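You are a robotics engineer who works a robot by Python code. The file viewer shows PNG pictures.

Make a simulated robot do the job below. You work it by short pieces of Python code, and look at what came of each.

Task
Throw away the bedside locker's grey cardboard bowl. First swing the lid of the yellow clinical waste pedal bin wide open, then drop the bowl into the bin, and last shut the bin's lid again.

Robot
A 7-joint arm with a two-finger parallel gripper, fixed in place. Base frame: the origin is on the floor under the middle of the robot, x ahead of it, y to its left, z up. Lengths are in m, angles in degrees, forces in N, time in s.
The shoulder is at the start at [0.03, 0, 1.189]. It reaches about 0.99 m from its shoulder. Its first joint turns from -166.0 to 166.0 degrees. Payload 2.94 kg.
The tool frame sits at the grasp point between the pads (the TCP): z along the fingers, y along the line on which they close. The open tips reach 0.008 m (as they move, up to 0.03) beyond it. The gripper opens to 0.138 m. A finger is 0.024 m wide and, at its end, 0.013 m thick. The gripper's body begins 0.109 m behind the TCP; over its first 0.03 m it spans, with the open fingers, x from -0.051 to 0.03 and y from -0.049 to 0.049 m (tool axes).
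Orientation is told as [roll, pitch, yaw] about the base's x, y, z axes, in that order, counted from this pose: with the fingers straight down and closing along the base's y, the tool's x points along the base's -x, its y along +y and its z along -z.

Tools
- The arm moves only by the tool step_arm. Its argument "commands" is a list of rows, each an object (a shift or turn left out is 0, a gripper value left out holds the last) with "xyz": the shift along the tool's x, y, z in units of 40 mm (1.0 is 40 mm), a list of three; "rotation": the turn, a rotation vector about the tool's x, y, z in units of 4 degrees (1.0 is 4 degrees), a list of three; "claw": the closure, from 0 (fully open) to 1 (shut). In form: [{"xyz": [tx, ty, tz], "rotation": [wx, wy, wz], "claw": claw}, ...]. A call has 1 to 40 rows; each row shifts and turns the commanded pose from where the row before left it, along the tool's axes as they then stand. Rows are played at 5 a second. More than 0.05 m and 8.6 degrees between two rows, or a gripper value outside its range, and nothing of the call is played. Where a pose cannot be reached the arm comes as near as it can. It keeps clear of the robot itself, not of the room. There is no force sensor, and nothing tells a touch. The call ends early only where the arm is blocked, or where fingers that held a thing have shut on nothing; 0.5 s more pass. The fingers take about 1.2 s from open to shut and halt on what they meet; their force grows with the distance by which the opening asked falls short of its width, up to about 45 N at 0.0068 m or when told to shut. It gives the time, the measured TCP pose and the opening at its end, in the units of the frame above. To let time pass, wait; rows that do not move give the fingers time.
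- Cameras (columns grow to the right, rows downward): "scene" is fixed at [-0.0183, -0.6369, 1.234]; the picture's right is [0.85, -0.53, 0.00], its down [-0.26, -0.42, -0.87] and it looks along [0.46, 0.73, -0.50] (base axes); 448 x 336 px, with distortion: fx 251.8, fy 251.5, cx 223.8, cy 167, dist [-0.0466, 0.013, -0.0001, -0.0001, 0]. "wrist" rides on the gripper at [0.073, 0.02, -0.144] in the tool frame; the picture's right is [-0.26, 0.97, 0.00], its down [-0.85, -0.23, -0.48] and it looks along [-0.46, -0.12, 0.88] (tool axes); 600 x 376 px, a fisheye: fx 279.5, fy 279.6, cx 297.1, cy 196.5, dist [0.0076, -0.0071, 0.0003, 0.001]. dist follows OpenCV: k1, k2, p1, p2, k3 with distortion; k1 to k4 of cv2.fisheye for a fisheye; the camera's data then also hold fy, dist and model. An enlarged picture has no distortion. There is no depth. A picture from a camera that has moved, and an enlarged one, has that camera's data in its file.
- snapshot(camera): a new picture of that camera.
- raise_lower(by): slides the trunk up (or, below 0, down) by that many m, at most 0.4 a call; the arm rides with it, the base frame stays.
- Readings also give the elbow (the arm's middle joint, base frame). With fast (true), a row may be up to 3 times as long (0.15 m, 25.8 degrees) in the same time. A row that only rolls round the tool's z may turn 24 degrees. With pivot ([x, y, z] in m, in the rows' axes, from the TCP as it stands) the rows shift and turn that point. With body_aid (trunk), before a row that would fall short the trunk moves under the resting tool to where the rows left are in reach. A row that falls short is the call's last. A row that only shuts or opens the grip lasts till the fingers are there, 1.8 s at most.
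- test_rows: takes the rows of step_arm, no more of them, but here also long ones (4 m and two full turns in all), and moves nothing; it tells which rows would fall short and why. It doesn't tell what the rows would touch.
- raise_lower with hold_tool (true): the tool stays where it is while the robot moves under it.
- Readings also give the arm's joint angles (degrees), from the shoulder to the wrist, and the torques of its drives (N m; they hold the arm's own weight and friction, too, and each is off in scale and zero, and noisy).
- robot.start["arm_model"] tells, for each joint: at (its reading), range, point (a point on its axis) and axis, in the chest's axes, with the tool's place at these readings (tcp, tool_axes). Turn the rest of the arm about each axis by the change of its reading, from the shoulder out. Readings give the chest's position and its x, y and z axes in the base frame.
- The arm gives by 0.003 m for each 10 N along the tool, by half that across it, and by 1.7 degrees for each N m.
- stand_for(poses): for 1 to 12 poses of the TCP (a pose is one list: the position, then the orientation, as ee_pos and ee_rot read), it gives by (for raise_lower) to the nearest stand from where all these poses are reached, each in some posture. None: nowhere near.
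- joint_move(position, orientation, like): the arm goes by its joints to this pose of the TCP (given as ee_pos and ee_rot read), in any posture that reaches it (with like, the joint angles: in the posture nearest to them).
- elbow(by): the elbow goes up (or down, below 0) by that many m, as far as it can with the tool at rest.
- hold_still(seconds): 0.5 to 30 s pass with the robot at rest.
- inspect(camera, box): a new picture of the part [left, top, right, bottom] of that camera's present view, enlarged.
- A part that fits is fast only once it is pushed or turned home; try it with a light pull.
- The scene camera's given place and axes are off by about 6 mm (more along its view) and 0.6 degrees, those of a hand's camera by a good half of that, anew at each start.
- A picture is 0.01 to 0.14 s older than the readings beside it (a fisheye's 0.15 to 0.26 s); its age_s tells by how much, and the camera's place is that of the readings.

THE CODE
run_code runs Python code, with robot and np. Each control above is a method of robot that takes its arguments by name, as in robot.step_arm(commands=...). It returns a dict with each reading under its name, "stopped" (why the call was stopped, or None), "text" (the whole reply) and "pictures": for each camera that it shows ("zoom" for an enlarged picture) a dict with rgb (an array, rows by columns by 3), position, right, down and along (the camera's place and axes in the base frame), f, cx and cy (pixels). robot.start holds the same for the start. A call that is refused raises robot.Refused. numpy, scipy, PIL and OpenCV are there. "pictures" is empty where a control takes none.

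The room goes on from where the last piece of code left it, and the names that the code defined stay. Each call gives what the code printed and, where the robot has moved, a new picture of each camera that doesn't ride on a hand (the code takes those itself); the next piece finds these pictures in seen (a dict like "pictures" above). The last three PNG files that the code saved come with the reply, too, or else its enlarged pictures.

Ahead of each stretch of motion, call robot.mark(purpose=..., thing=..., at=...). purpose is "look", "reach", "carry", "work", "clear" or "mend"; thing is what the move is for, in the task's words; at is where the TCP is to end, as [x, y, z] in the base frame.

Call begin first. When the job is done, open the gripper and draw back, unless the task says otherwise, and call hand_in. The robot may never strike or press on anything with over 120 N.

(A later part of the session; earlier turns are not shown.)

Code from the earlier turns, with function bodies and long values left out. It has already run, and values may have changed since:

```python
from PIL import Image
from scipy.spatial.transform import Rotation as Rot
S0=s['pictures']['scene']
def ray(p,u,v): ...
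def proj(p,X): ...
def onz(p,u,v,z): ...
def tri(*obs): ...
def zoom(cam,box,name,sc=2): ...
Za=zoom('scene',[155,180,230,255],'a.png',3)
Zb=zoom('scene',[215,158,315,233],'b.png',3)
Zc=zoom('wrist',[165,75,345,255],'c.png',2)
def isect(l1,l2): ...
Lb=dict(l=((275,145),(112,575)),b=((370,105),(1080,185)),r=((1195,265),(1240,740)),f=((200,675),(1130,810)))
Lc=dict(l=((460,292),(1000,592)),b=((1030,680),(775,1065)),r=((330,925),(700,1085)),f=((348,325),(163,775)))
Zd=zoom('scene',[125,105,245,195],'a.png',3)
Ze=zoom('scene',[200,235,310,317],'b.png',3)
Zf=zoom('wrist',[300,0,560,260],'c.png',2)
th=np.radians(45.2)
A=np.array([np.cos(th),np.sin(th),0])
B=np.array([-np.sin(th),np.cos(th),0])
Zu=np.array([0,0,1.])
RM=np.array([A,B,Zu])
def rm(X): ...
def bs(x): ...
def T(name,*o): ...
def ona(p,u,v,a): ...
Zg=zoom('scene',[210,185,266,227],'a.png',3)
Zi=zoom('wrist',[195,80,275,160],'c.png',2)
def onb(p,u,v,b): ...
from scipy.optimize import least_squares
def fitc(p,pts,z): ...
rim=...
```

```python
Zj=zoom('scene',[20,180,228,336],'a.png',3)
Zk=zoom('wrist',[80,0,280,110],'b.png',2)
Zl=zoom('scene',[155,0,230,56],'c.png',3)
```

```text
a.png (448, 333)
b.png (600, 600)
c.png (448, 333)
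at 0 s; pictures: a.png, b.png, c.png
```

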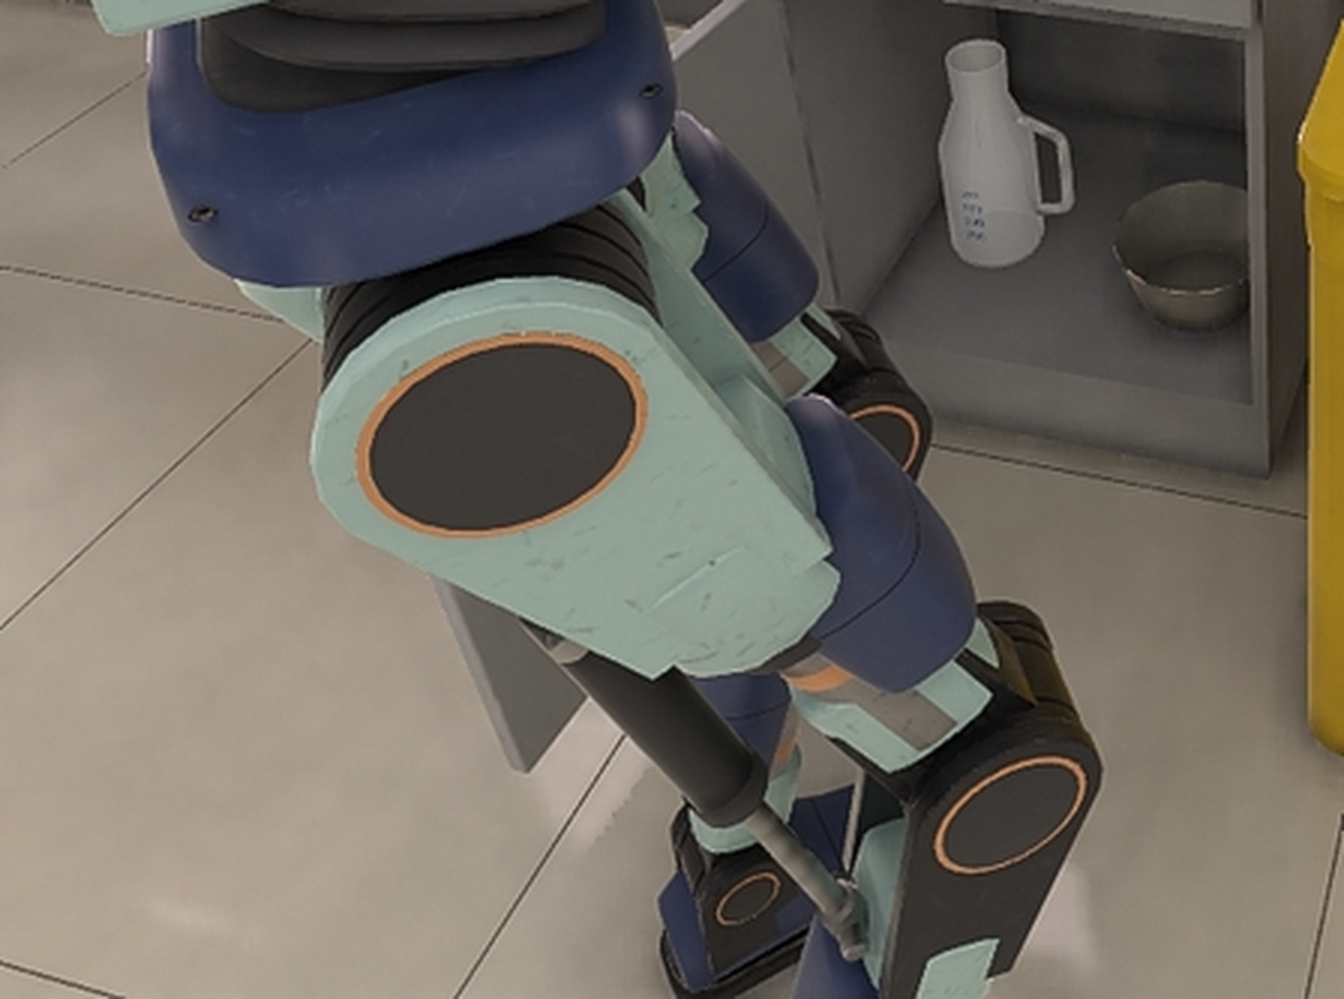

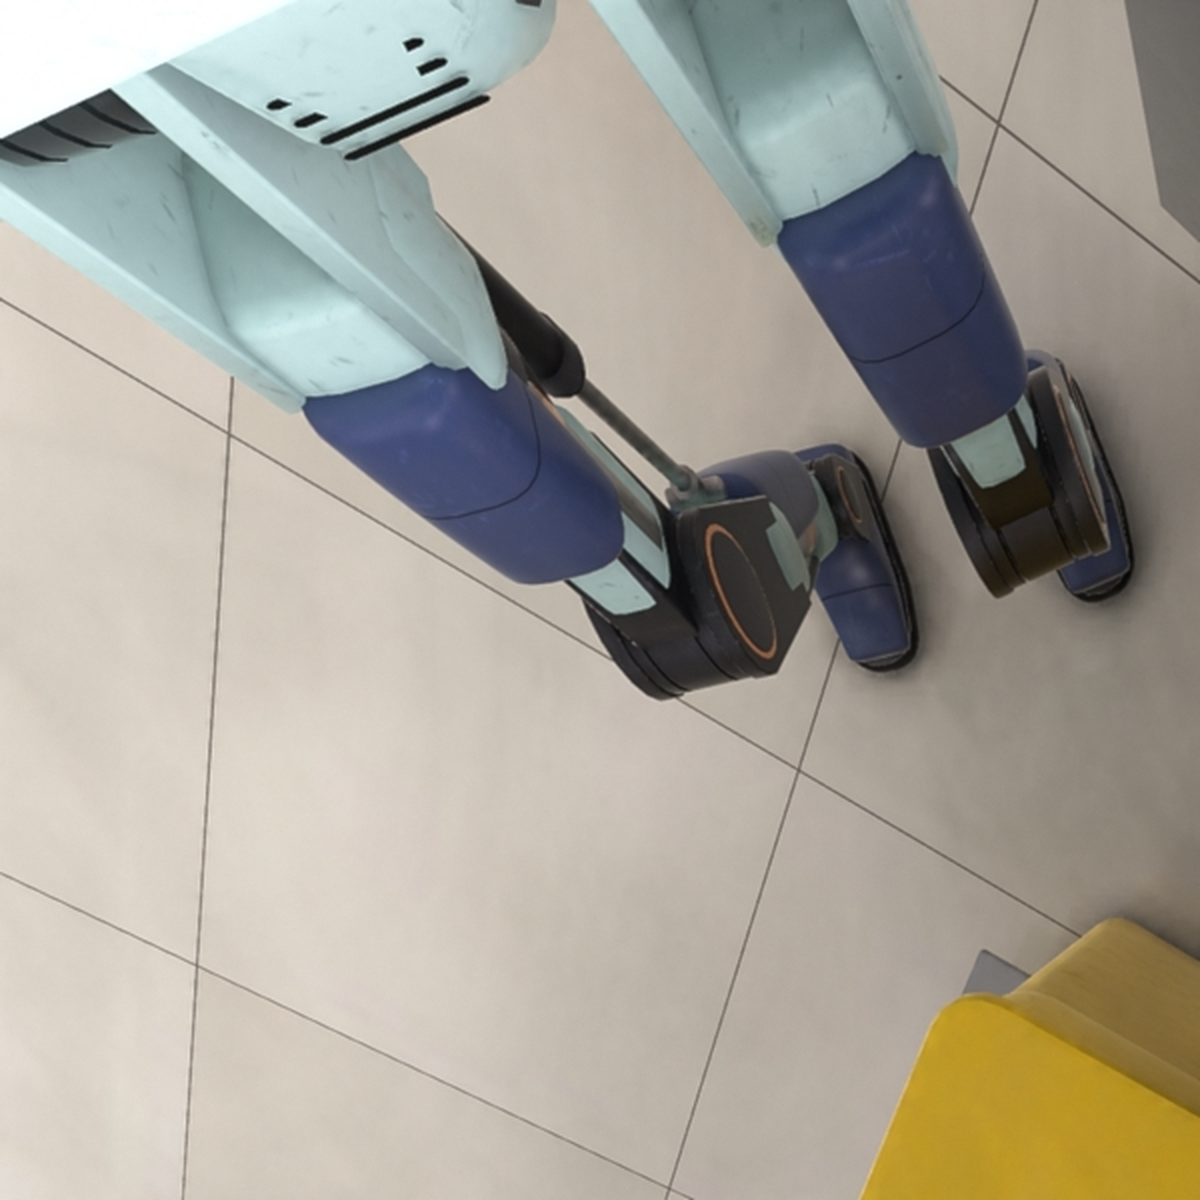

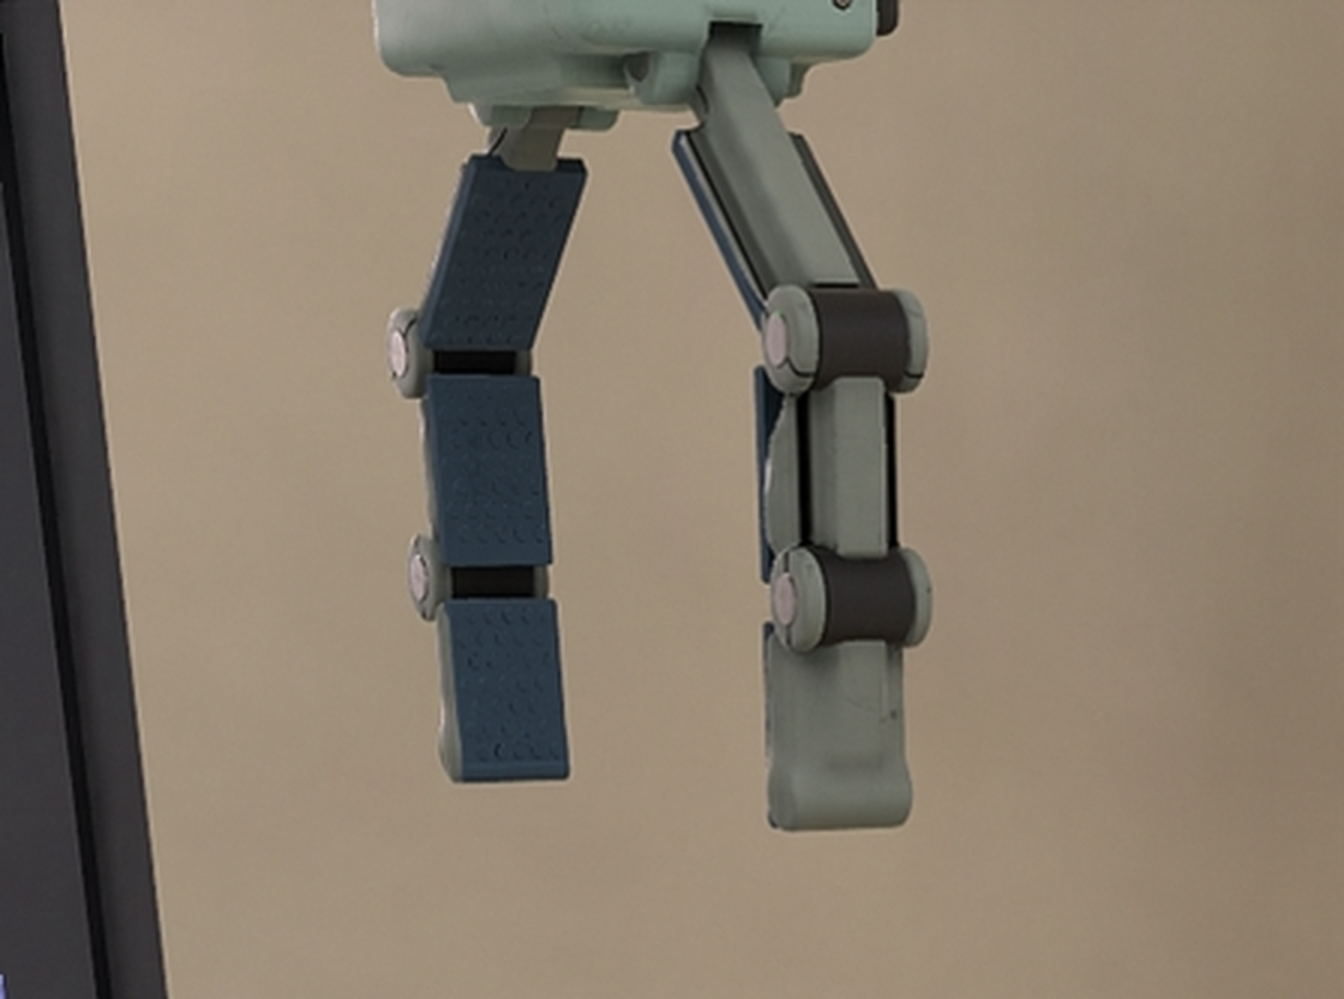

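```python
def ony(p,u,v,y):
    o,d=ray(p,u,v);return o+d*(y-o[1])/d[1]
for y in(-.14,-.16,-.18): print('knee out',ony(Zj,1012,815,y),'hip',ony(Zj,502,435,y-.02))
for y in(-.04,-.06,-.08): print('knee in',ony(Zk,742,592,y))
print('toes',onz(Zk,885,668,0.0),onz(Zk,1098,600,0.0))
am=robot.start['arm_model'];Q0=np.array(am['at']);PT=np.array(am['point']);AX=np.array(am['axis']);AX/=np.linalg.norm(AX,axis=1)[:,None]
RNG=np.array(am['range']);R0=np.diag([-1.,1,-1])
def fk(q,zs):
    R=np.eye(3);t=np.array([0,0,zs]);pts=[]
    for i in range(7):
        pts.append(R@PT[i]+t)
        Ri=Rot.from_rotvec(AX[i]*np.radians(q[i]-Q0[i])).as_matrix()
        t=t+R@(PT[i]-Ri@PT[i]);R=R@Ri
    return R@np.array(am['tcp'])+t,R@np.array(am['tool_axes']).T,np.array(pts)
def ik(p,R,zs,q0,w3=.002):
    def f(q):
        pp,RR,_=fk(q,zs)
        return np.r_[(pp-p)*100,Rot.from_matrix(RR@R.T).as_rotvec()*30,(q-q0)*.001,q[2]*w3]
    r=least_squares(f,np.clip(q0,RNG[:,0]+.1,RNG[:,1]-.1),bounds=RNG.T);return r.x,np.linalg.norm(r.fun[:6])
def ori(phi,yaw=0):
    f=np.radians(phi);z=np.array([np.cos(f),0,-np.sin(f)]);y=np.array([np.sin(f),0,np.cos(f)])
    return RM.T@Rot.from_euler('z',yaw,degrees=True).as_matrix()@np.c_[np.cross(y,z),y,z]
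def rpy(R): return Rot.from_matrix(R@R0.T).as_euler('xyz',degrees=True)
def Rof(e): return Rot.from_euler('xyz',e,degrees=True).as_matrix()@R0
keys=[((.44,-.12,.87),90,45),((.32,-.3,.76),50,20),((.21,-.38,.61),8,0),((.26,-.38,.61),8,0),((.36,-.38,.83),32,0),((.58,-.38,.92),55,0),((.68,-.38,.92),60,0),((.40,-.1,.8),80,0),((.40,-.05,.5),75,0),((.5,-.05,.3),62,0),((.612,-.05,.155),62,0),((.36,-.03,.35),80,0),((.32,-.1,.6),92,0),((.32,-.1,.75),92,0),((.37,-.42,.7),72,0)]
for zs in(.88,):
    q=Q0
    for p,ph,yw in keys:
        q,e=ik(bs(p),ori(ph,yw),zs,q);P=fk(q,zs)[2];print(p,ph,q.round(0),round(e,2),'elbow',rm(P[3]).round(2),'wrist',rm(P[5]).round(2))
print(robot.stand_for(poses=[[*map(float,bs(p)),*map(float,rpy(ori(ph,yw)))] for p,ph,yw in keys[3:]]))
```

```text
knee out [ 0.1007 -0.14    0.391 ] hip [-0.0587 -0.16    0.8015]
knee out [ 0.0959 -0.16    0.425 ] hip [-0.057  -0.18    0.8196]
knee out [ 0.0912 -0.18    0.4589] hip [-0.0553 -0.2     0.8377]
knee in [ 0.1299 -0.04    0.5583]
knee in [ 0.1164 -0.06    0.5048]
knee in [ 0.103  -0.08    0.4512]
toes [ 0.0932 -0.1284  0.    ] [0.0966 0.1232 0.    ]
(0.44, -0.12, 0.87) 90 [-32.   9.   0. 101.  -0.  70.  32.] 0.0 elbow [ 0.11 -0.04  1.23] wrist [ 0.44 -0.12  1.14]
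(0.32, -0.3, 0.76) 50 [ 18.  14.  -5. 128.  55.  53. -39.] 0.0 elbow [ 0.07 -0.13  1.22] wrist [ 0.16 -0.36  0.97]
(0.21, -0.38, 0.61) 8 [ 58.  65.   1. 116.  77.  81. -91.] 0.0 elbow [-0.06 -0.35  1.  ] wrist [-0.06 -0.38  0.65]
(0.26, -0.38, 0.61) 8 [ 52.  65.   2. 117.  84.  80. -92.] 0.0 elbow [-0.02 -0.36  1.  ] wrist [-0.01 -0.38  0.65]
(0.36, -0.38, 0.83) 32 [ 30.  14.   3. 125.  79.  55. -42.] 0.0 elbow [ 0.05 -0.14  1.22] wrist [ 0.13 -0.38  0.97]
(0.58, -0.38, 0.92) 55 [-7. 26. -5. 76. 31. 54. 34.] 0.0 elbow [ 0.17 -0.14  1.19] wrist [ 0.42 -0.38  1.14]
(0.68, -0.38, 0.92) 60 [-12.  47.  -3.  39.  20.  69.  52.] 0.0 elbow [ 0.26 -0.18  1.1 ] wrist [ 0.54 -0.38  1.16]
(0.4, -0.1, 0.8) 80 [-29.   0.   3. 125.   3.  45.  75.] 0.0 elbow [ 0.05 -0.03  1.24] wrist [ 0.35 -0.1   1.07]
(0.4, -0.05, 0.5) 75 [-36.  45.   4. 136.   3. -15.  80.] 0.0 elbow [ 0.29 -0.06  1.11] wrist [ 0.33 -0.05  0.76]
(0.5, -0.05, 0.3) 62 [-37.  83.   3. 104.  -2. -35.  83.] 0.0 elbow [ 0.38 -0.07  0.89] wrist [ 0.37 -0.05  0.54]
(0.612, -0.05, 0.155) 62 [-40. 111.   3.  51.  -3. -10.  86.] 0.0 elbow [ 0.34 -0.05  0.72] wrist [ 0.48 -0.05  0.4 ]
(0.36, -0.03, 0.35) 80 [-43.  71.   1. 124.   0. -25.  87.] 0.0 elbow [ 0.37 -0.04  0.96] wrist [ 0.31 -0.03  0.62]
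(0.32, -0.1, 0.6) 92 [-31.  24.  -0. 138.  -1.  20.  77.] 0.0 elbow [ 0.19 -0.07  1.19] wrist [ 0.33 -0.1   0.87]
(0.32, -0.1, 0.75) 92 [-31.   1.  -0. 133.  -1.  48.  76.] 0.0 elbow [ 0.06 -0.03  1.24] wrist [ 0.33 -0.1   1.02]
(0.37, -0.42, 0.7) 72 [ 14.  29.   3. 105.  22.  38.  17.] 0.0 elbow [ 0.13 -0.2   1.18] wrist [ 0.29 -0.42  0.96]
{'stopped': None, 'text': 'by: None', 'by': None, 'pictures': {}}
at 0 s; pictures: scene
```

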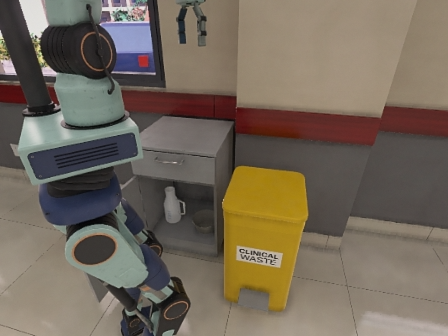

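```python
def pose(p,ph,yw=0): return [*map(float,bs(p)),*map(float,rpy(ori(ph,yw)))]
for k in keys[2:]:
    print(k,robot.stand_for(poses=[pose(*k)])['by'])
for ph in (35,45,55,65,72):
    print(ph,robot.stand_for(poses=[pose((.612,-.05,.16),ph)])['by'])
```

```text
((0.21, -0.38, 0.61), 8, 0) -0.1
((0.26, -0.38, 0.61), 8, 0) -0.1
((0.36, -0.38, 0.83), 32, 0) 0.0
((0.58, -0.38, 0.92), 55, 0) 0.0
((0.68, -0.38, 0.92), 60, 0) 0.0
((0.4, -0.1, 0.8), 80, 0) 0.0
((0.4, -0.05, 0.5), 75, 0) 0.0
((0.5, -0.05, 0.3), 62, 0) -0.2
((0.612, -0.05, 0.155), 62, 0) -0.4
((0.36, -0.03, 0.35), 80, 0) None
((0.32, -0.1, 0.6), 92, 0) 0.0
((0.32, -0.1, 0.75), 92, 0) 0.0
((0.37, -0.42, 0.7), 72, 0) 0.0
35 -0.4
45 -0.4
55 -0.4
65 -0.4
72 -0.4
at 0 s; pictures: scene
```

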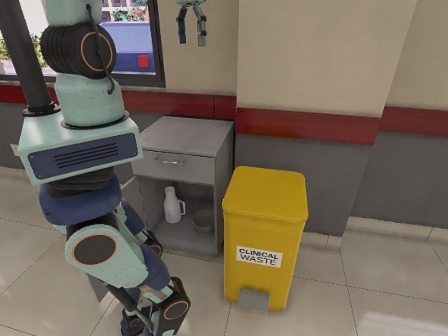

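```python
gb=pose((.612,-.05,.155),62)
import time
t0=time.time()
for z,ph in((.22,62),(.35,70),(.5,85),(.65,90)):
    for b in(-.1,-.05,0,.05):
        print(z,ph,b,[ (a,robot.stand_for(poses=[gb,pose((a,b,z),ph)])['by']) for a in(.32,.36,.40,.45)])
print(time.time()-t0)
for k in keys[2:7]+keys[-1:]:
    print(k,robot.stand_for(poses=[gb,pose(*k)])['by'])
```

```text
0.22 62 -0.1 [(0.32, None), (0.36, None), (0.4, None), (0.45, -0.4)]
0.22 62 -0.05 [(0.32, None), (0.36, None), (0.4, None), (0.45, -0.4)]
0.22 62 0 [(0.32, None), (0.36, None), (0.4, None), (0.45, -0.4)]
0.22 62 0.05 [(0.32, None), (0.36, None), (0.4, None), (0.45, -0.4)]
0.35 70 -0.1 [(0.32, None), (0.36, None), (0.4, -0.4), (0.45, -0.4)]
0.35 70 -0.05 [(0.32, None), (0.36, None), (0.4, -0.4), (0.45, -0.4)]
0.35 70 0 [(0.32, None), (0.36, None), (0.4, -0.4), (0.45, -0.4)]
0.35 70 0.05 [(0.32, None), (0.36, None), (0.4, -0.4), (0.45, -0.4)]
0.5 85 -0.1 [(0.32, -0.4), (0.36, -0.4), (0.4, -0.4), (0.45, -0.4)]
0.5 85 -0.05 [(0.32, None), (0.36, -0.4), (0.4, -0.4), (0.45, -0.4)]
0.5 85 0 [(0.32, None), (0.36, None), (0.4, -0.4), (0.45, -0.4)]
0.5 85 0.05 [(0.32, None), (0.36, -0.4), (0.4, -0.4), (0.45, -0.4)]
0.65 90 -0.1 [(0.32, -0.4), (0.36, -0.4), (0.4, -0.4), (0.45, -0.4)]
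0.65 90 -0.05 [(0.32, -0.4), (0.36, -0.4), (0.4, -0.4), (0.45, -0.4)]
0.65 90 0 [(0.32, -0.4), (0.36, -0.4), (0.4, -0.4), (0.45, -0.4)]
0.65 90 0.05 [(0.32, -0.3), (0.36, -0.4), (0.4, -0.4), (0.45, -0.4)]
9.261218070983887
((0.21, -0.38, 0.61), 8, 0) -0.4
((0.26, -0.38, 0.61), 8, 0) -0.4
((0.36, -0.38, 0.83), 32, 0) -0.4
((0.58, -0.38, 0.92), 55, 0) -0.4
((0.68, -0.38, 0.92), 60, 0) None
((0.37, -0.42, 0.7), 72, 0) -0.4
at 0 s; pictures: scene
```

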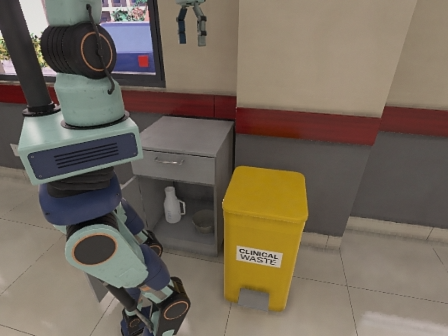

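```python
from scipy.interpolate import PchipInterpolator, CubicSpline
from scipy.spatial.transform import RotationSpline
last=robot.start
def cur(): return np.array(last['ee_pos'],float),Rof(last['ee_rot'])
def K(p,ph,yw=0): return bs(p),ori(ph,yw)
def path(keys,start=None,v=.035,w=6.5,ease=(True,True)):
    ks=[start or cur()]+list(keys)
    P=np.array([k[0] for k in ks]);Rs=Rot.from_matrix([k[1] for k in ks])
    def cost(P,Rs): return np.maximum(np.linalg.norm(np.diff(P,axis=0),axis=1)/v,np.degrees((Rs[:-1].inv()*Rs[1:]).magnitude())/w)
    t=np.r_[0,np.cumsum(cost(P,Rs)+1e-6)]
    Pr=P@RM.T
    fp=PchipInterpolator(t,Pr);fr=RotationSpline(t,Rs)
    tt=np.linspace(0,t[-1],600);s=np.r_[0,np.cumsum(cost(fp(tt),fr(tt)))]
    n=1
    while True:
        wt=np.ones(n)
        for i,e in enumerate((.4,.75)):
            if i<n:
                if ease[0]: wt[i]=min(wt[i],e)
                if ease[1]: wt[-1-i]=min(wt[-1-i],e)
        if wt.sum()>=s[-1]: break
        n+=1
    ts=np.interp(np.cumsum(wt)/wt.sum()*s[-1],s,tt)
    return [(bs(fp(x)),fr(x).as_matrix()) for x in ts]
def rows(ps,claw=None,start=None):
    p,R=start or cur();out=[]
    for i,(p2,R2) in enumerate(ps):
        r={'xyz':[float(x) for x in R.T@(p2-p)/.04],'rotation':[float(x) for x in Rot.from_matrix(R.T@R2).as_rotvec(degrees=True)/4]}
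        c=claw[i] if isinstance(claw,(list,np.ndarray)) else claw
        if c is not None: r['claw']=float(c)
        out.append(r);p,R=p2,R2
    return out
def show(r):
    global last
    last=r;R=RM@Rof(r['ee_rot'])
    print('t',r['t'],'stopped',r['stopped'],'room',rm(r['ee_pos']),'phi',round(np.degrees(np.arctan2(-R[2,2],R[2,1])),1),'grip',r['gripper_width'],'\n q',r['joint angles'],'tau',r['joint torques'],'elbow',rm(r['elbow']),'chest',r['chest position'])
def go(ps,claw=None):
    r=robot.step_arm(commands=rows(ps,claw));show(r);print(' err',np.array(r['ee_pos'])-ps[-1][0]);return r
def mark(pu,th,p): robot.mark(purpose=pu,thing=th,at=[float(x) for x in p])
LID="lid of the yellow clinical waste pedal bin";BOWL="grey cardboard bowl"
BL=-.355
mark('reach',LID,np.array(last['ee_pos'])+[0,0,-.35])
show(robot.raise_lower(by=-.35))
ps=path([K((.27,-.27,.77),48,18),K((.195,BL,.65),12,0),K((.21,BL,.607),5,0)])
print(len(ps));print(robot.test_rows(commands=rows(ps,.5))['text'])
```

```text
t 4.7 stopped None room [ 0.4387 -0.1191  0.833 ] phi 90.1 grip 0.1379 
 q [-31.7, 8.6, 0.3, 100.9, -0.1, 70.4, 31.9] tau [0.29, -10.31, 0.57, -5.77, -0.06, -0.13, -0.1] elbow [ 0.1053 -0.0419  1.1921] chest [0.0004, 0.0, 0.8383]
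17
every row is in reach
at 5 s; pictures: scene
```

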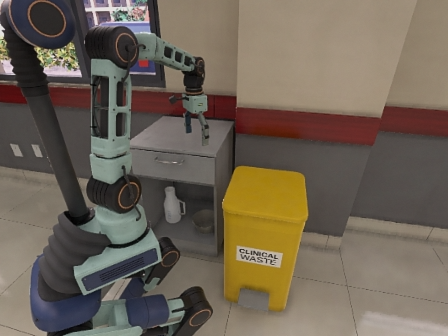

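```python
print(last['chest axes'])
def wrist(name='w.png'):
    p=robot.snapshot(camera='wrist')['pictures']['wrist']
    Image.fromarray(p['rgb']).resize((1200,752),Image.LANCZOS).save(name)
    q=dict(p);q['f']*=2;q['fy']*=2;q['cx']=(p['cx']+.5)*2-.5;q['cy']=(p['cy']+.5)*2-.5;q['rgb']=np.array(Image.open(name));return q
W1=wrist('a.png')
Zm=zoom('scene',[140,40,260,150],'b.png',3)
```

```text
[[1.0, 0.0, 0.0], [0.0, 1.0, 0.0], [0.0, 0.0, 1.0]]
b.png (448, 333)
at 5 s; pictures: a.png, b.png
```

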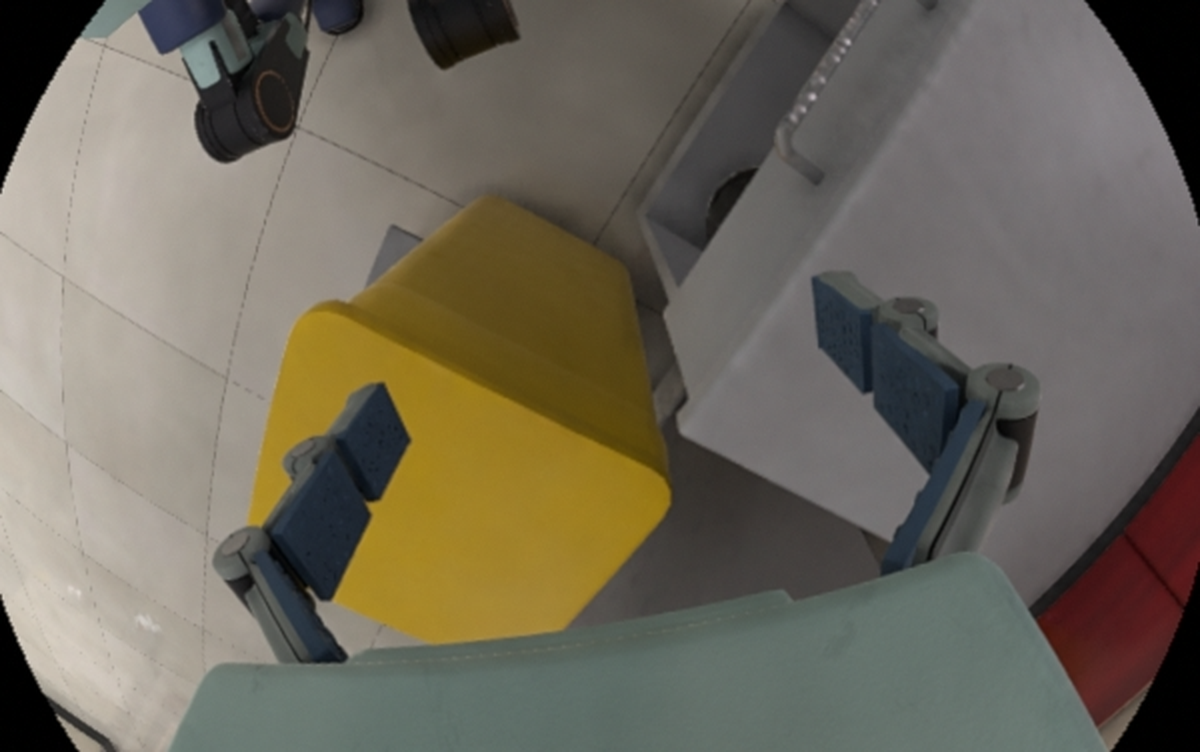

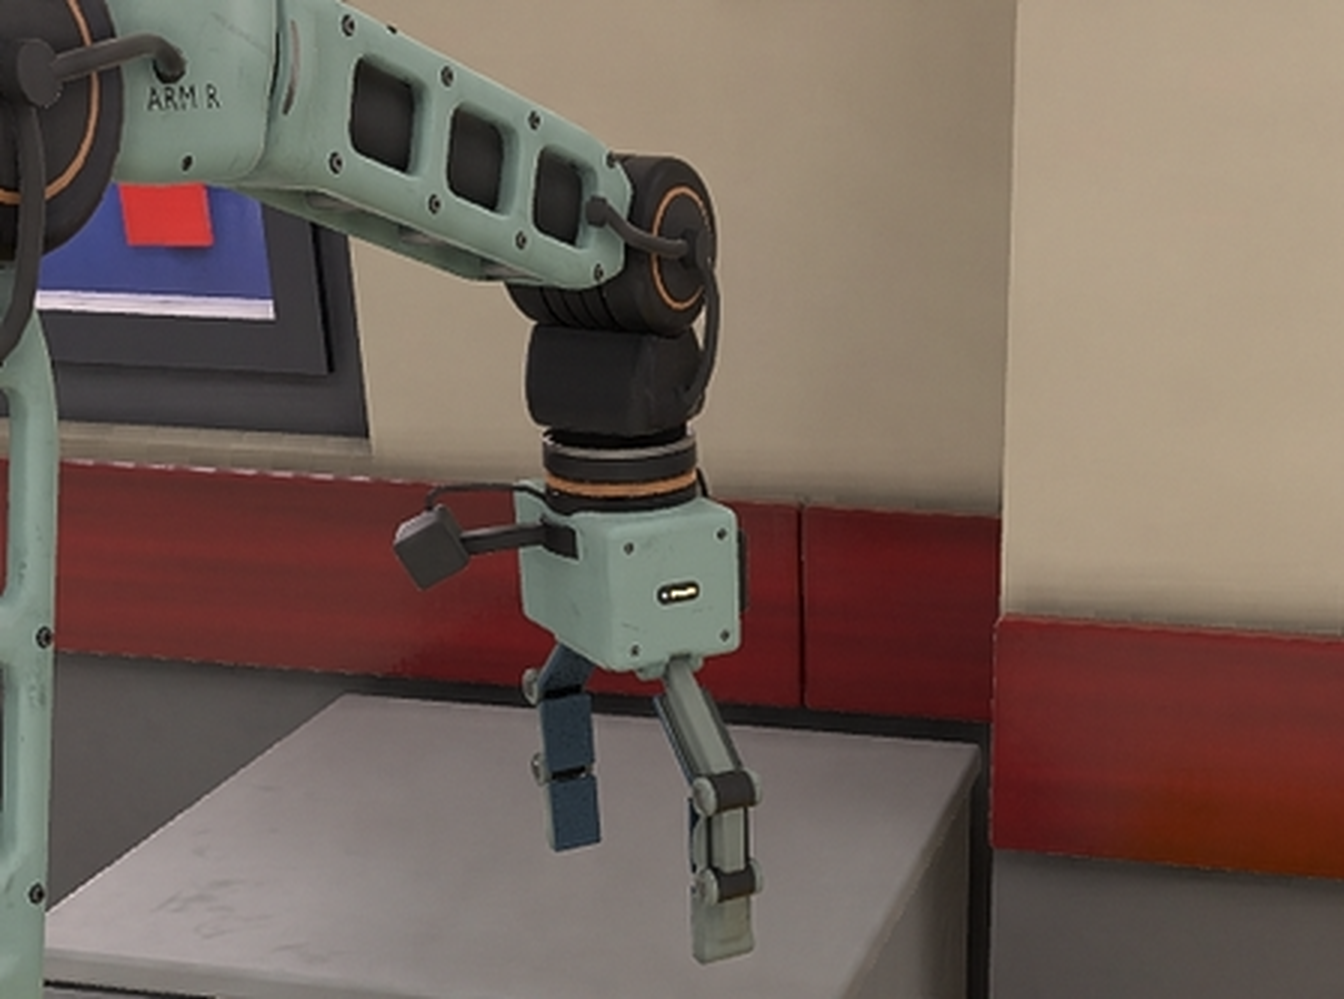

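```python
Zn=zoom('wrist',[135,115,225,205],'a.png',2)
Zo=zoom('wrist',[280,180,370,270],'b.png',2)
H=np.array([.605,.60]);L=.337;TIP=.028;G=.069
def fork(th,ph,s,g=None,b=None,off=0.):
    # lower finger's tip touches the lid's underside s from its front edge
    g=g or G;t=np.radians(th);f=np.radians(ph)
    c=H+(L-s)*np.array([-np.cos(t),np.sin(t)])+(-.004+off)*np.array([np.sin(t),np.cos(t)])
    p=c+g/2*np.array([np.sin(f),np.cos(f)])-TIP*np.array([np.cos(f),-np.sin(f)])
    return K((p[0],BL if b is None else b,p[1]),ph)
for phe in (55,62,70):
  for b in (-.355,-.33):
    ps=path([K((.27,-.27,.77),48,18),K((.195,b,.65),12,0),K((.21,b,.607),5,0)])
    arc=[fork(t,np.interp(t,[0,15,105],[5,10,phe]),np.interp(t,[0,8,60],[.016,.016,.06]),b=b) for t in np.arange(0,111,7.)]
    print(phe,b,robot.test_rows(commands=rows(ps+arc,.5))['text'])
```

```text
a.png (600, 600)
b.png (600, 600)
55 -0.355 every row is in reach
55 -0.33 every row is in reach
62 -0.355 every row is in reach
62 -0.33 every row is in reach
70 -0.355 would fall short: row 33 (row 33: the arm is stretched; short by 0.026 m and 3.0 degrees; the last pose is in reach with the trunk moved by 0.1 m; with body_aid the robot looks for a place from which the rows are in reach)
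70 -0.33 would fall short: row 33 (row 33: the arm is stretched; short by 0.017 m and 2.0 degrees; the last pose is in reach with the trunk moved by 0.05 m; with body_aid the robot looks for a place from which the rows are in reach)
at 5 s; pictures: scene, a.png, b.png
```

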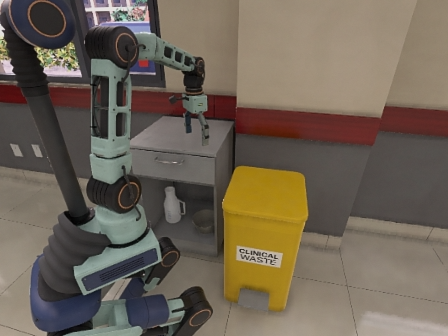

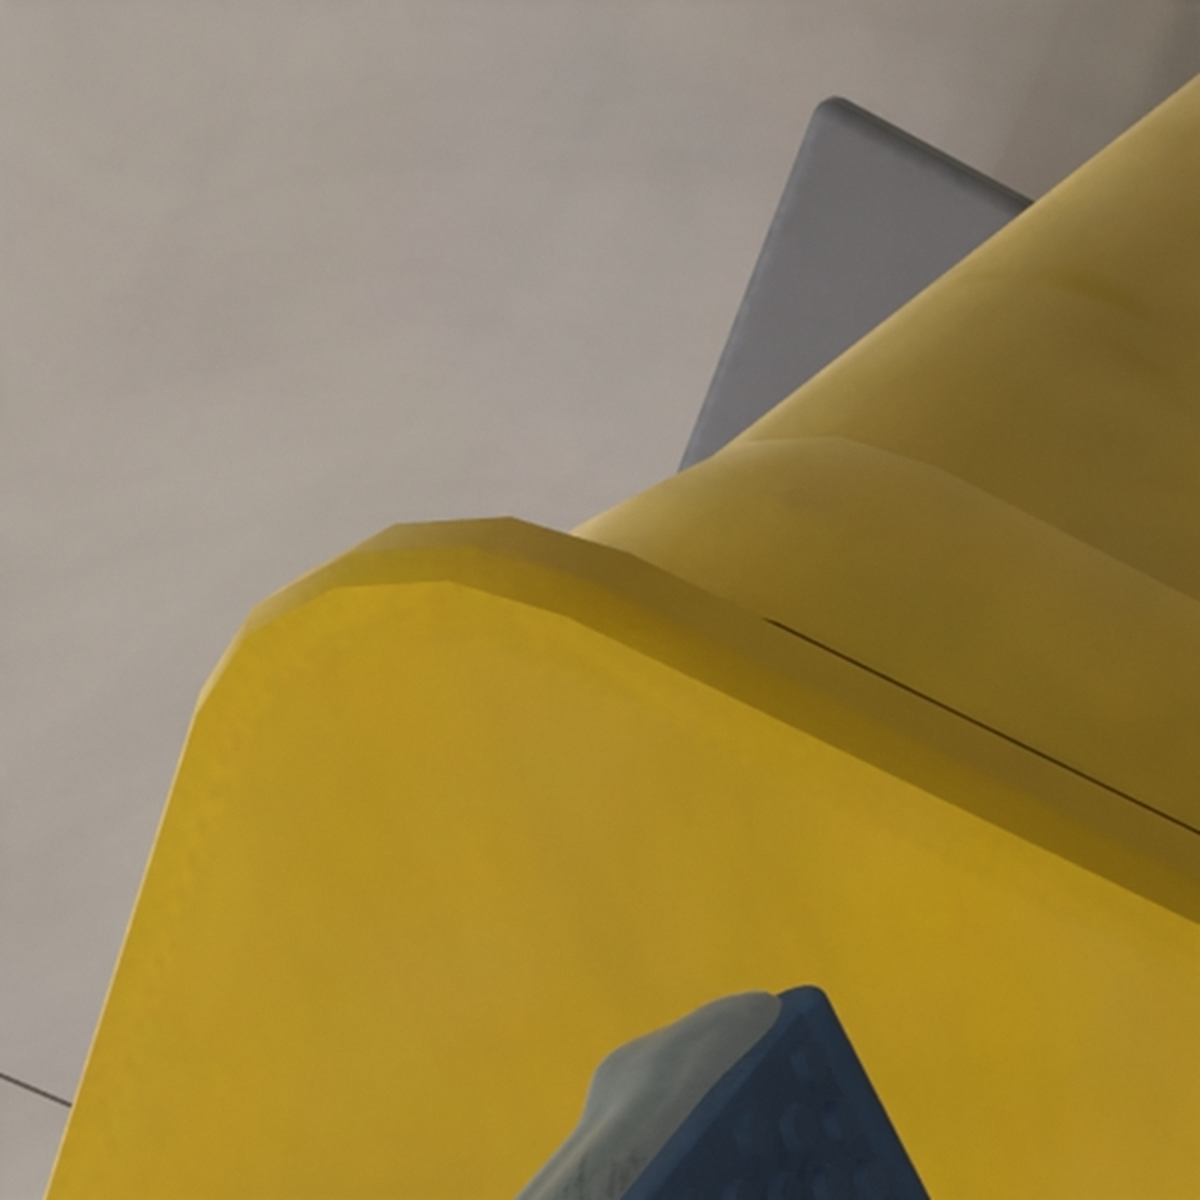

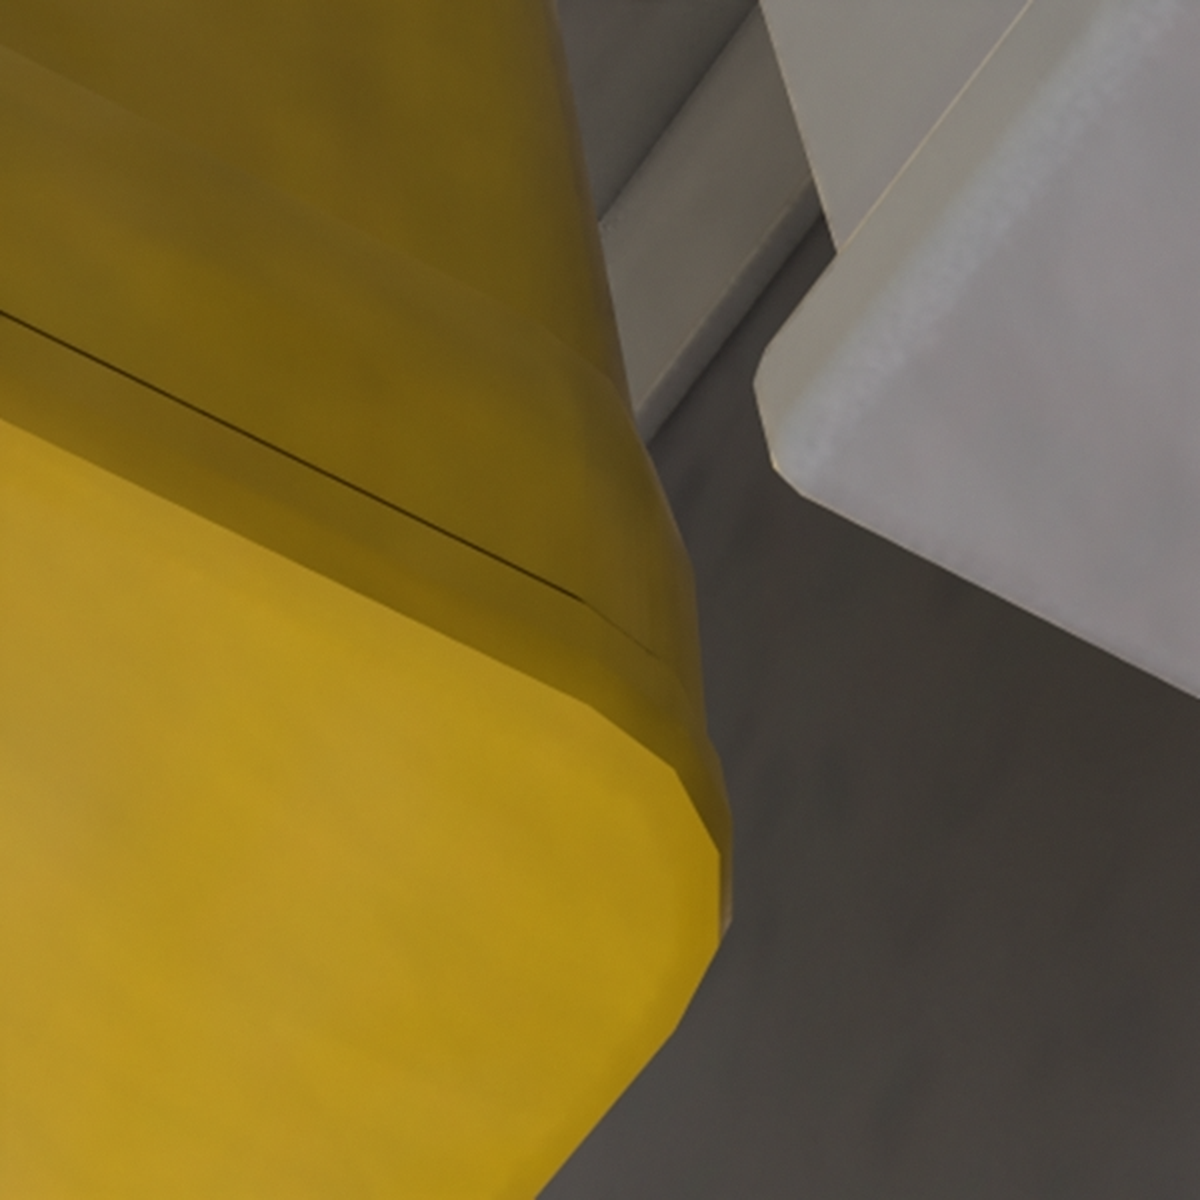

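```python
T('lid bottom v1',(Zn,511,517),(Zg,340,595),(Zi,475,445))
T('lid bottom v2',(Zn,396,525),(Zg,410,640),(Zi,388,452))
print(rm(onz(Zn,635,555,.595)),rm(onz(Zn,767,620,.595)),rm(onz(Zo,583,601,.595)),rm(onz(Zo,675,1028,.617)),rm(onz(Zo,540,1195,.617)),rm(onz(Zn,196,715,.617)))
BL=-.35
ps=path([K((.27,-.27,.77),48,18),K((.205,BL,.665),14,0),K((.215,BL,.607),5,0)])
print(np.array([rm(p) for p,R in ps]).round(3))
print(robot.test_rows(commands=rows(ps,.5))['text'])
mark('reach',LID,ps[-1][0])
go(ps,.5)
W2=wrist('a.png')
Zp=zoom('scene',[200,180,290,248],'b.png',3)
```

```text
lid bottom v1 [0.3926 0.022  0.5884] room [ 0.2922 -0.2631  0.5884] [0.0027, 0.0007, 0.003]
lid bottom v2 [0.3913 0.0051 0.5894] room [ 0.2793 -0.2741  0.5894] [0.0029, 0.0043, 0.0034]
[ 0.308  -0.2582  0.595 ] [ 0.3268 -0.2584  0.595 ] [ 0.5733 -0.2607  0.595 ] [ 0.6102 -0.3002  0.617 ] [ 0.6103 -0.3338  0.617 ] [ 0.2694 -0.2969  0.617 ]
[[ 0.429 -0.127  0.832]
 [ 0.41  -0.143  0.829]
 [ 0.385 -0.164  0.824]
 [ 0.361 -0.184  0.817]
 [ 0.339 -0.203  0.809]
 [ 0.319 -0.221  0.8  ]
 [ 0.301 -0.239  0.79 ]
 [ 0.284 -0.255  0.78 ]
 [ 0.27  -0.27   0.77 ]
 [ 0.257 -0.285  0.759]
 [ 0.244 -0.301  0.747]
 [ 0.231 -0.316  0.733]
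 [ 0.22  -0.331  0.717]
 [ 0.211 -0.343  0.698]
 [ 0.205 -0.349  0.674]
 [ 0.207 -0.35   0.644]
 [ 0.212 -0.35   0.62 ]
 [ 0.215 -0.35   0.607]]
every row is in reach
t 8.7 stopped None room [ 0.2139 -0.3508  0.6053] phi 4.7 grip 0.0694 
 q [43.1, 63.6, -14.5, 122.9, 84.2, 97.7, -96.9] tau [-1.5, -13.99, 0.08, 0.38, -0.18, 1.12, -0.03] elbow [ 0.0217 -0.3606  0.9707] chest [0.0002, -0.0003, 0.8403]
 err [-0.0002 -0.0013 -0.0017]
b.png (448, 333)
at 9 s; pictures: scene, a.png, b.png
```

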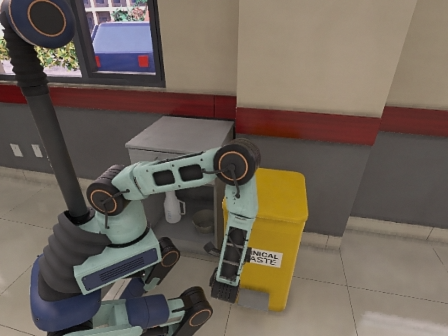

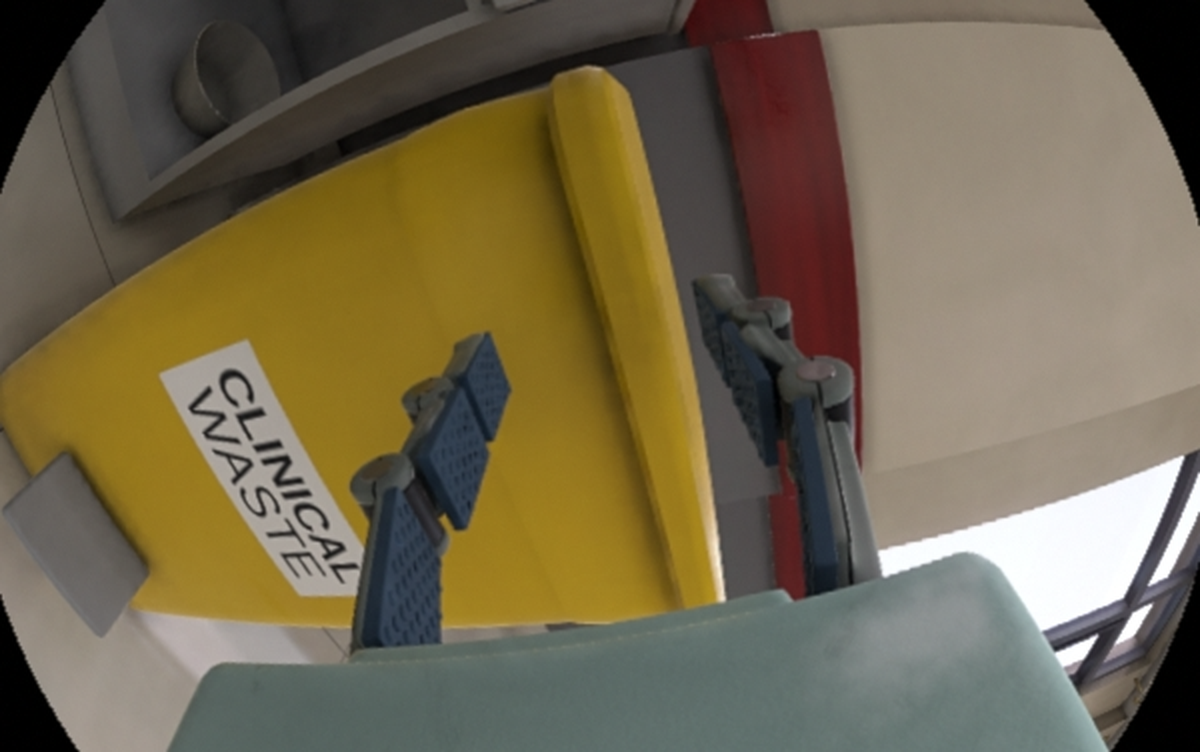

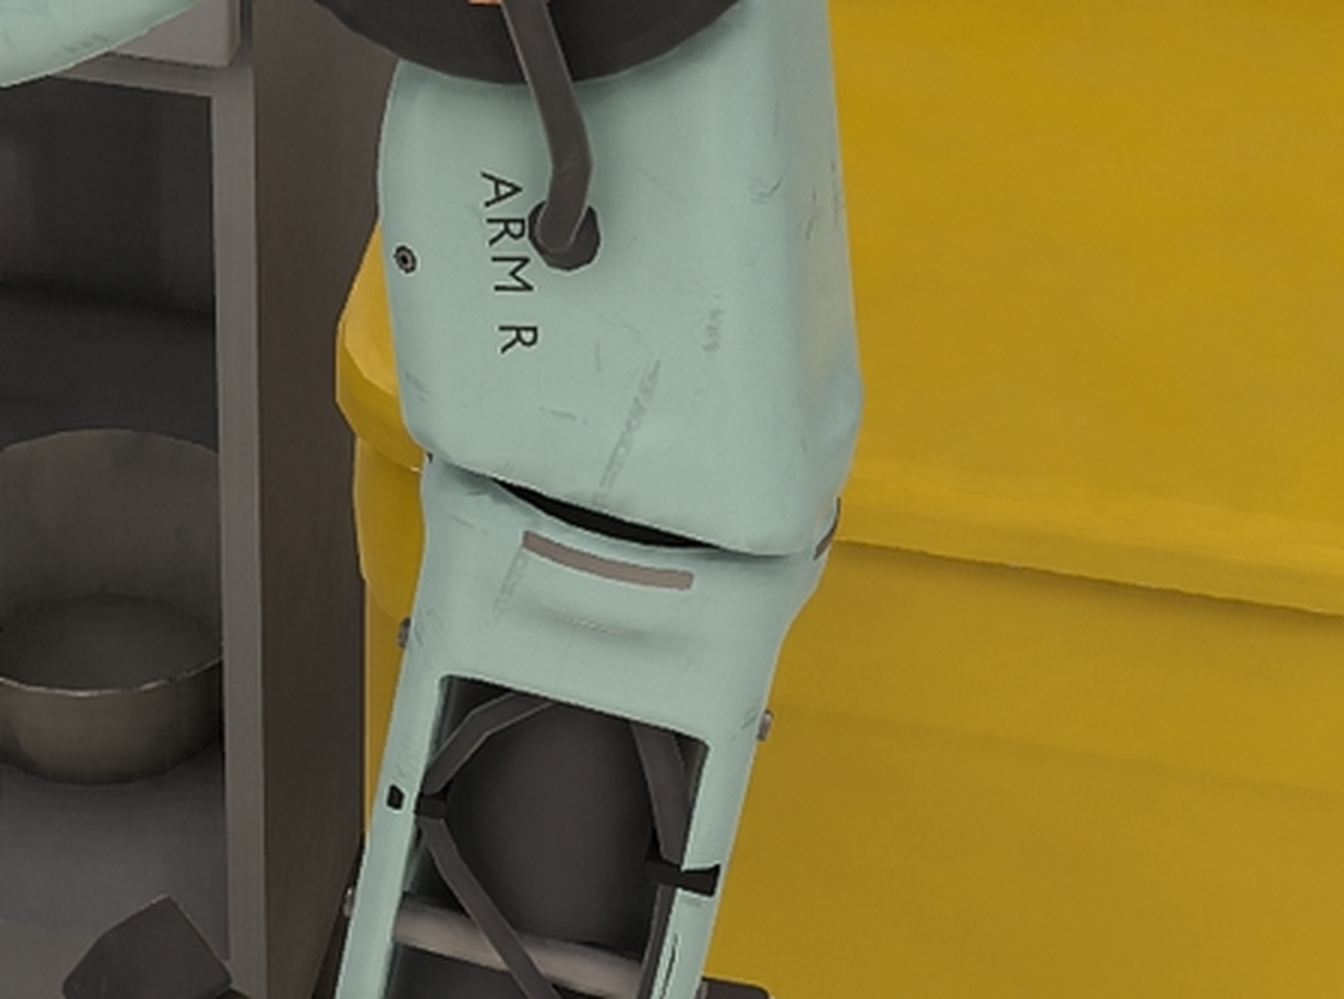

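```python
print('cam',rm(W2['position']))
for uv in [(590,282),(620,385),(662,545),(672,282),(697,400),(713,520)]: print(uv,ona(W2,*uv,.269))
def tool_on(p,u,v,ax,val):
    P,R=cur();o,d=ray(p,u,v);o=R.T@(o-P);d=R.T@d;return o+d*(val-o[ax])/d[ax]
print('lower tip',tool_on(W2,489,333,1,-.0347),tool_on(W2,511,389,1,-.0347),tool_on(W2,489,333,0,.012),tool_on(W2,511,389,0,-.012))
print('upper tip',tool_on(W2,693,282,0,.012))
print('open tips',tool_on(W2,384,382,0,.012),tool_on(W2,411,439,0,-.012),tool_on(W2,812,277,0,.012))
T('label TL',(W2,247,340),(Ze,451,126));T('label BL',(W2,160,375),(Ze,444,296))
Zq=zoom('wrist',[70,0,160,90],'a.png',2)
```

```text
cam [ 0.0724 -0.2778  0.6356]
(590, 282) [ 0.269  -0.3361  0.6011]
(620, 385) [ 0.269  -0.3806  0.6013]
(662, 545) [ 0.269  -0.4721  0.6001]
(672, 282) [ 0.269  -0.343   0.6306]
(697, 400) [ 0.269  -0.3943  0.6303]
(713, 520) [ 0.269  -0.4609  0.627 ]
lower tip [ 0.0145 -0.0347  0.0289] [-0.0081 -0.0347  0.0298] [ 0.012  -0.037   0.0362] [-0.012  -0.0372  0.038 ]
upper tip [0.012  0.0356 0.0349]
open tips [ 0.012  -0.0726  0.0171] [-0.012  -0.0732  0.0177] [0.012  0.0706 0.0147]
label TL [ 0.4258 -0.0278  0.4206] room [ 0.2803 -0.3217  0.4206] [0.0039, 0.0039]
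label BL [ 0.4338 -0.0202  0.3191] room [ 0.2913 -0.322   0.3191] [0.0049, 0.0049]
a.png (600, 600)
at 9 s; pictures: a.png
```

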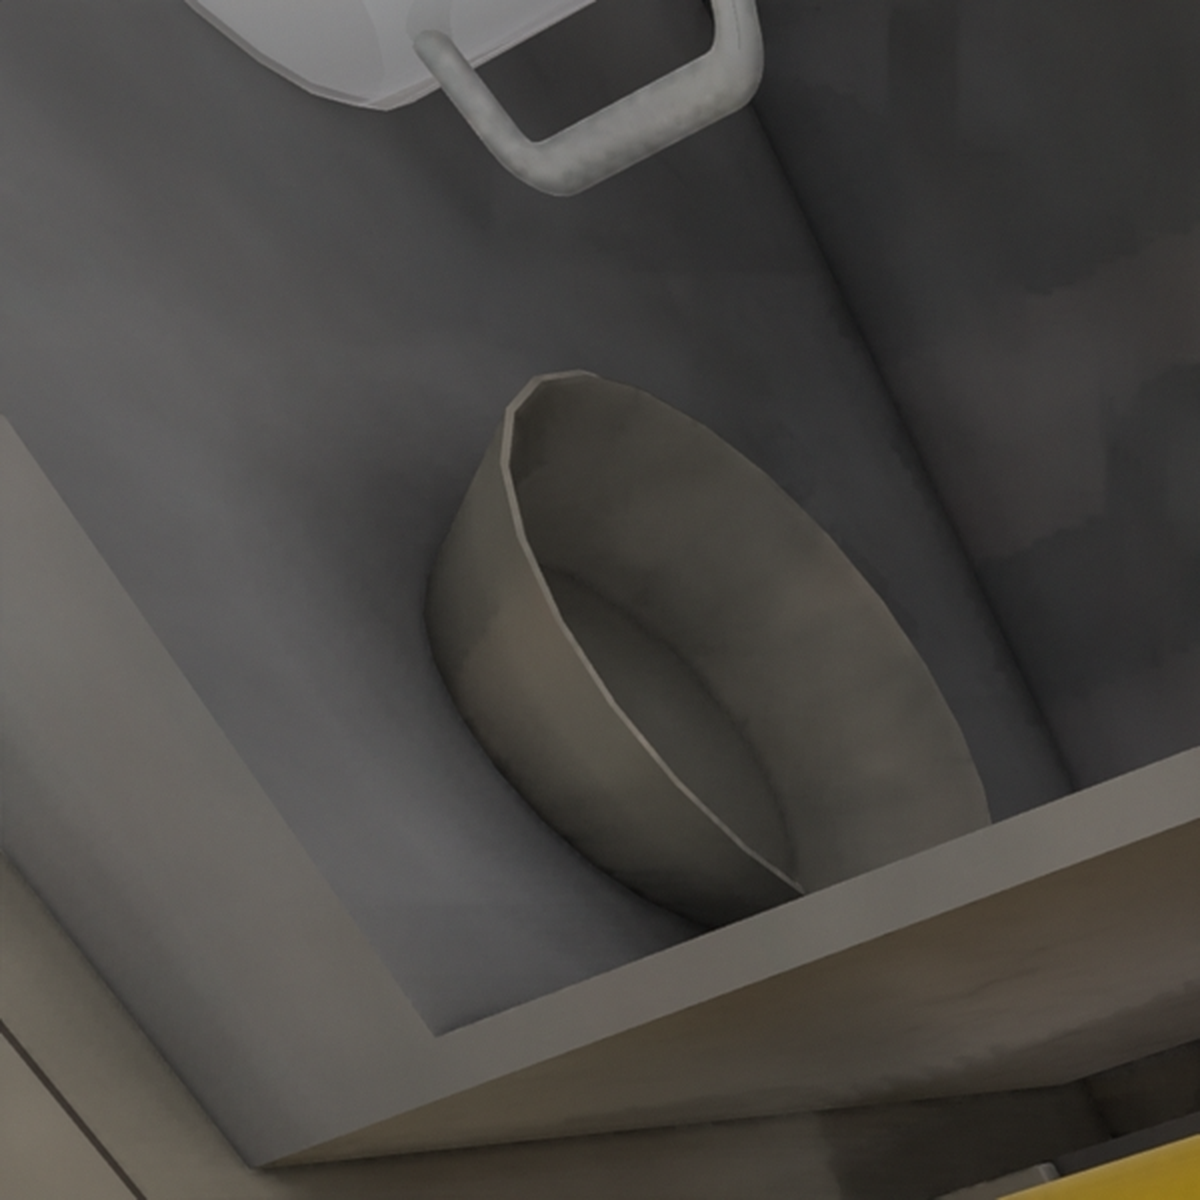

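```python
H=np.array([.607,.603]);L=.338;TIP=.026;G=.0694
def phi_of(t): return np.interp(t,[0,6,70,90,105],[5,6,50,60,64])
ks=[K((.252,BL,.614),5),K((.260,BL,.630),5)]+[fork(t,phi_of(t),np.interp(t,[0,5,25,70],[.014,.014,.035,.048])) for t in (3,6,12,20,30,40,50,60,70)]
ps=path(ks[:4],v=.018,ease=(True,False));ps+=path(ks[4:],start=ps[-1],v=.03,ease=(False,True))
print(np.array([rm(p) for p,R in ps]).round(3))
t=robot.test_rows(commands=rows(ps))['text'];print(t)
assert t.startswith('every')
mark('work',LID,ps[-1][0])
go(ps)
W3=wrist('a.png')
Zp=zoom('scene',[200,90,360,230],'b.png',3)
```

```text
[[ 0.22  -0.351  0.605]
 [ 0.232 -0.35   0.607]
 [ 0.247 -0.35   0.611]
 [ 0.258 -0.35   0.623]
 [ 0.26  -0.35   0.638]
 [ 0.261 -0.35   0.654]
 [ 0.263 -0.35   0.67 ]
 [ 0.273 -0.35   0.696]
 [ 0.286 -0.35   0.721]
 [ 0.3   -0.35   0.745]
 [ 0.315 -0.35   0.768]
 [ 0.331 -0.35   0.79 ]
 [ 0.349 -0.35   0.812]
 [ 0.367 -0.35   0.832]
 [ 0.388 -0.35   0.851]
 [ 0.41  -0.35   0.868]
 [ 0.433 -0.35   0.883]
 [ 0.458 -0.35   0.896]
 [ 0.484 -0.35   0.907]
 [ 0.503 -0.35   0.913]
 [ 0.514 -0.35   0.916]]
every row is in reach
t 13.3 stopped None room [ 0.5191 -0.3496  0.9137] phi 50.4 grip 0.0694 
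 q [-2.7, 13.1, -3.4, 92.1, 36.9, 51.2, 26.8] tau [-0.3, -12.25, 0.67, -6.78, 0.65, -0.44, -0.06] elbow [ 0.1054 -0.1019  1.1815] chest [0.0002, -0.0003, 0.8403]
 err [ 0.0033  0.004  -0.0027]
b.png (448, 333)
at 13 s; pictures: scene, a.png, b.png
```

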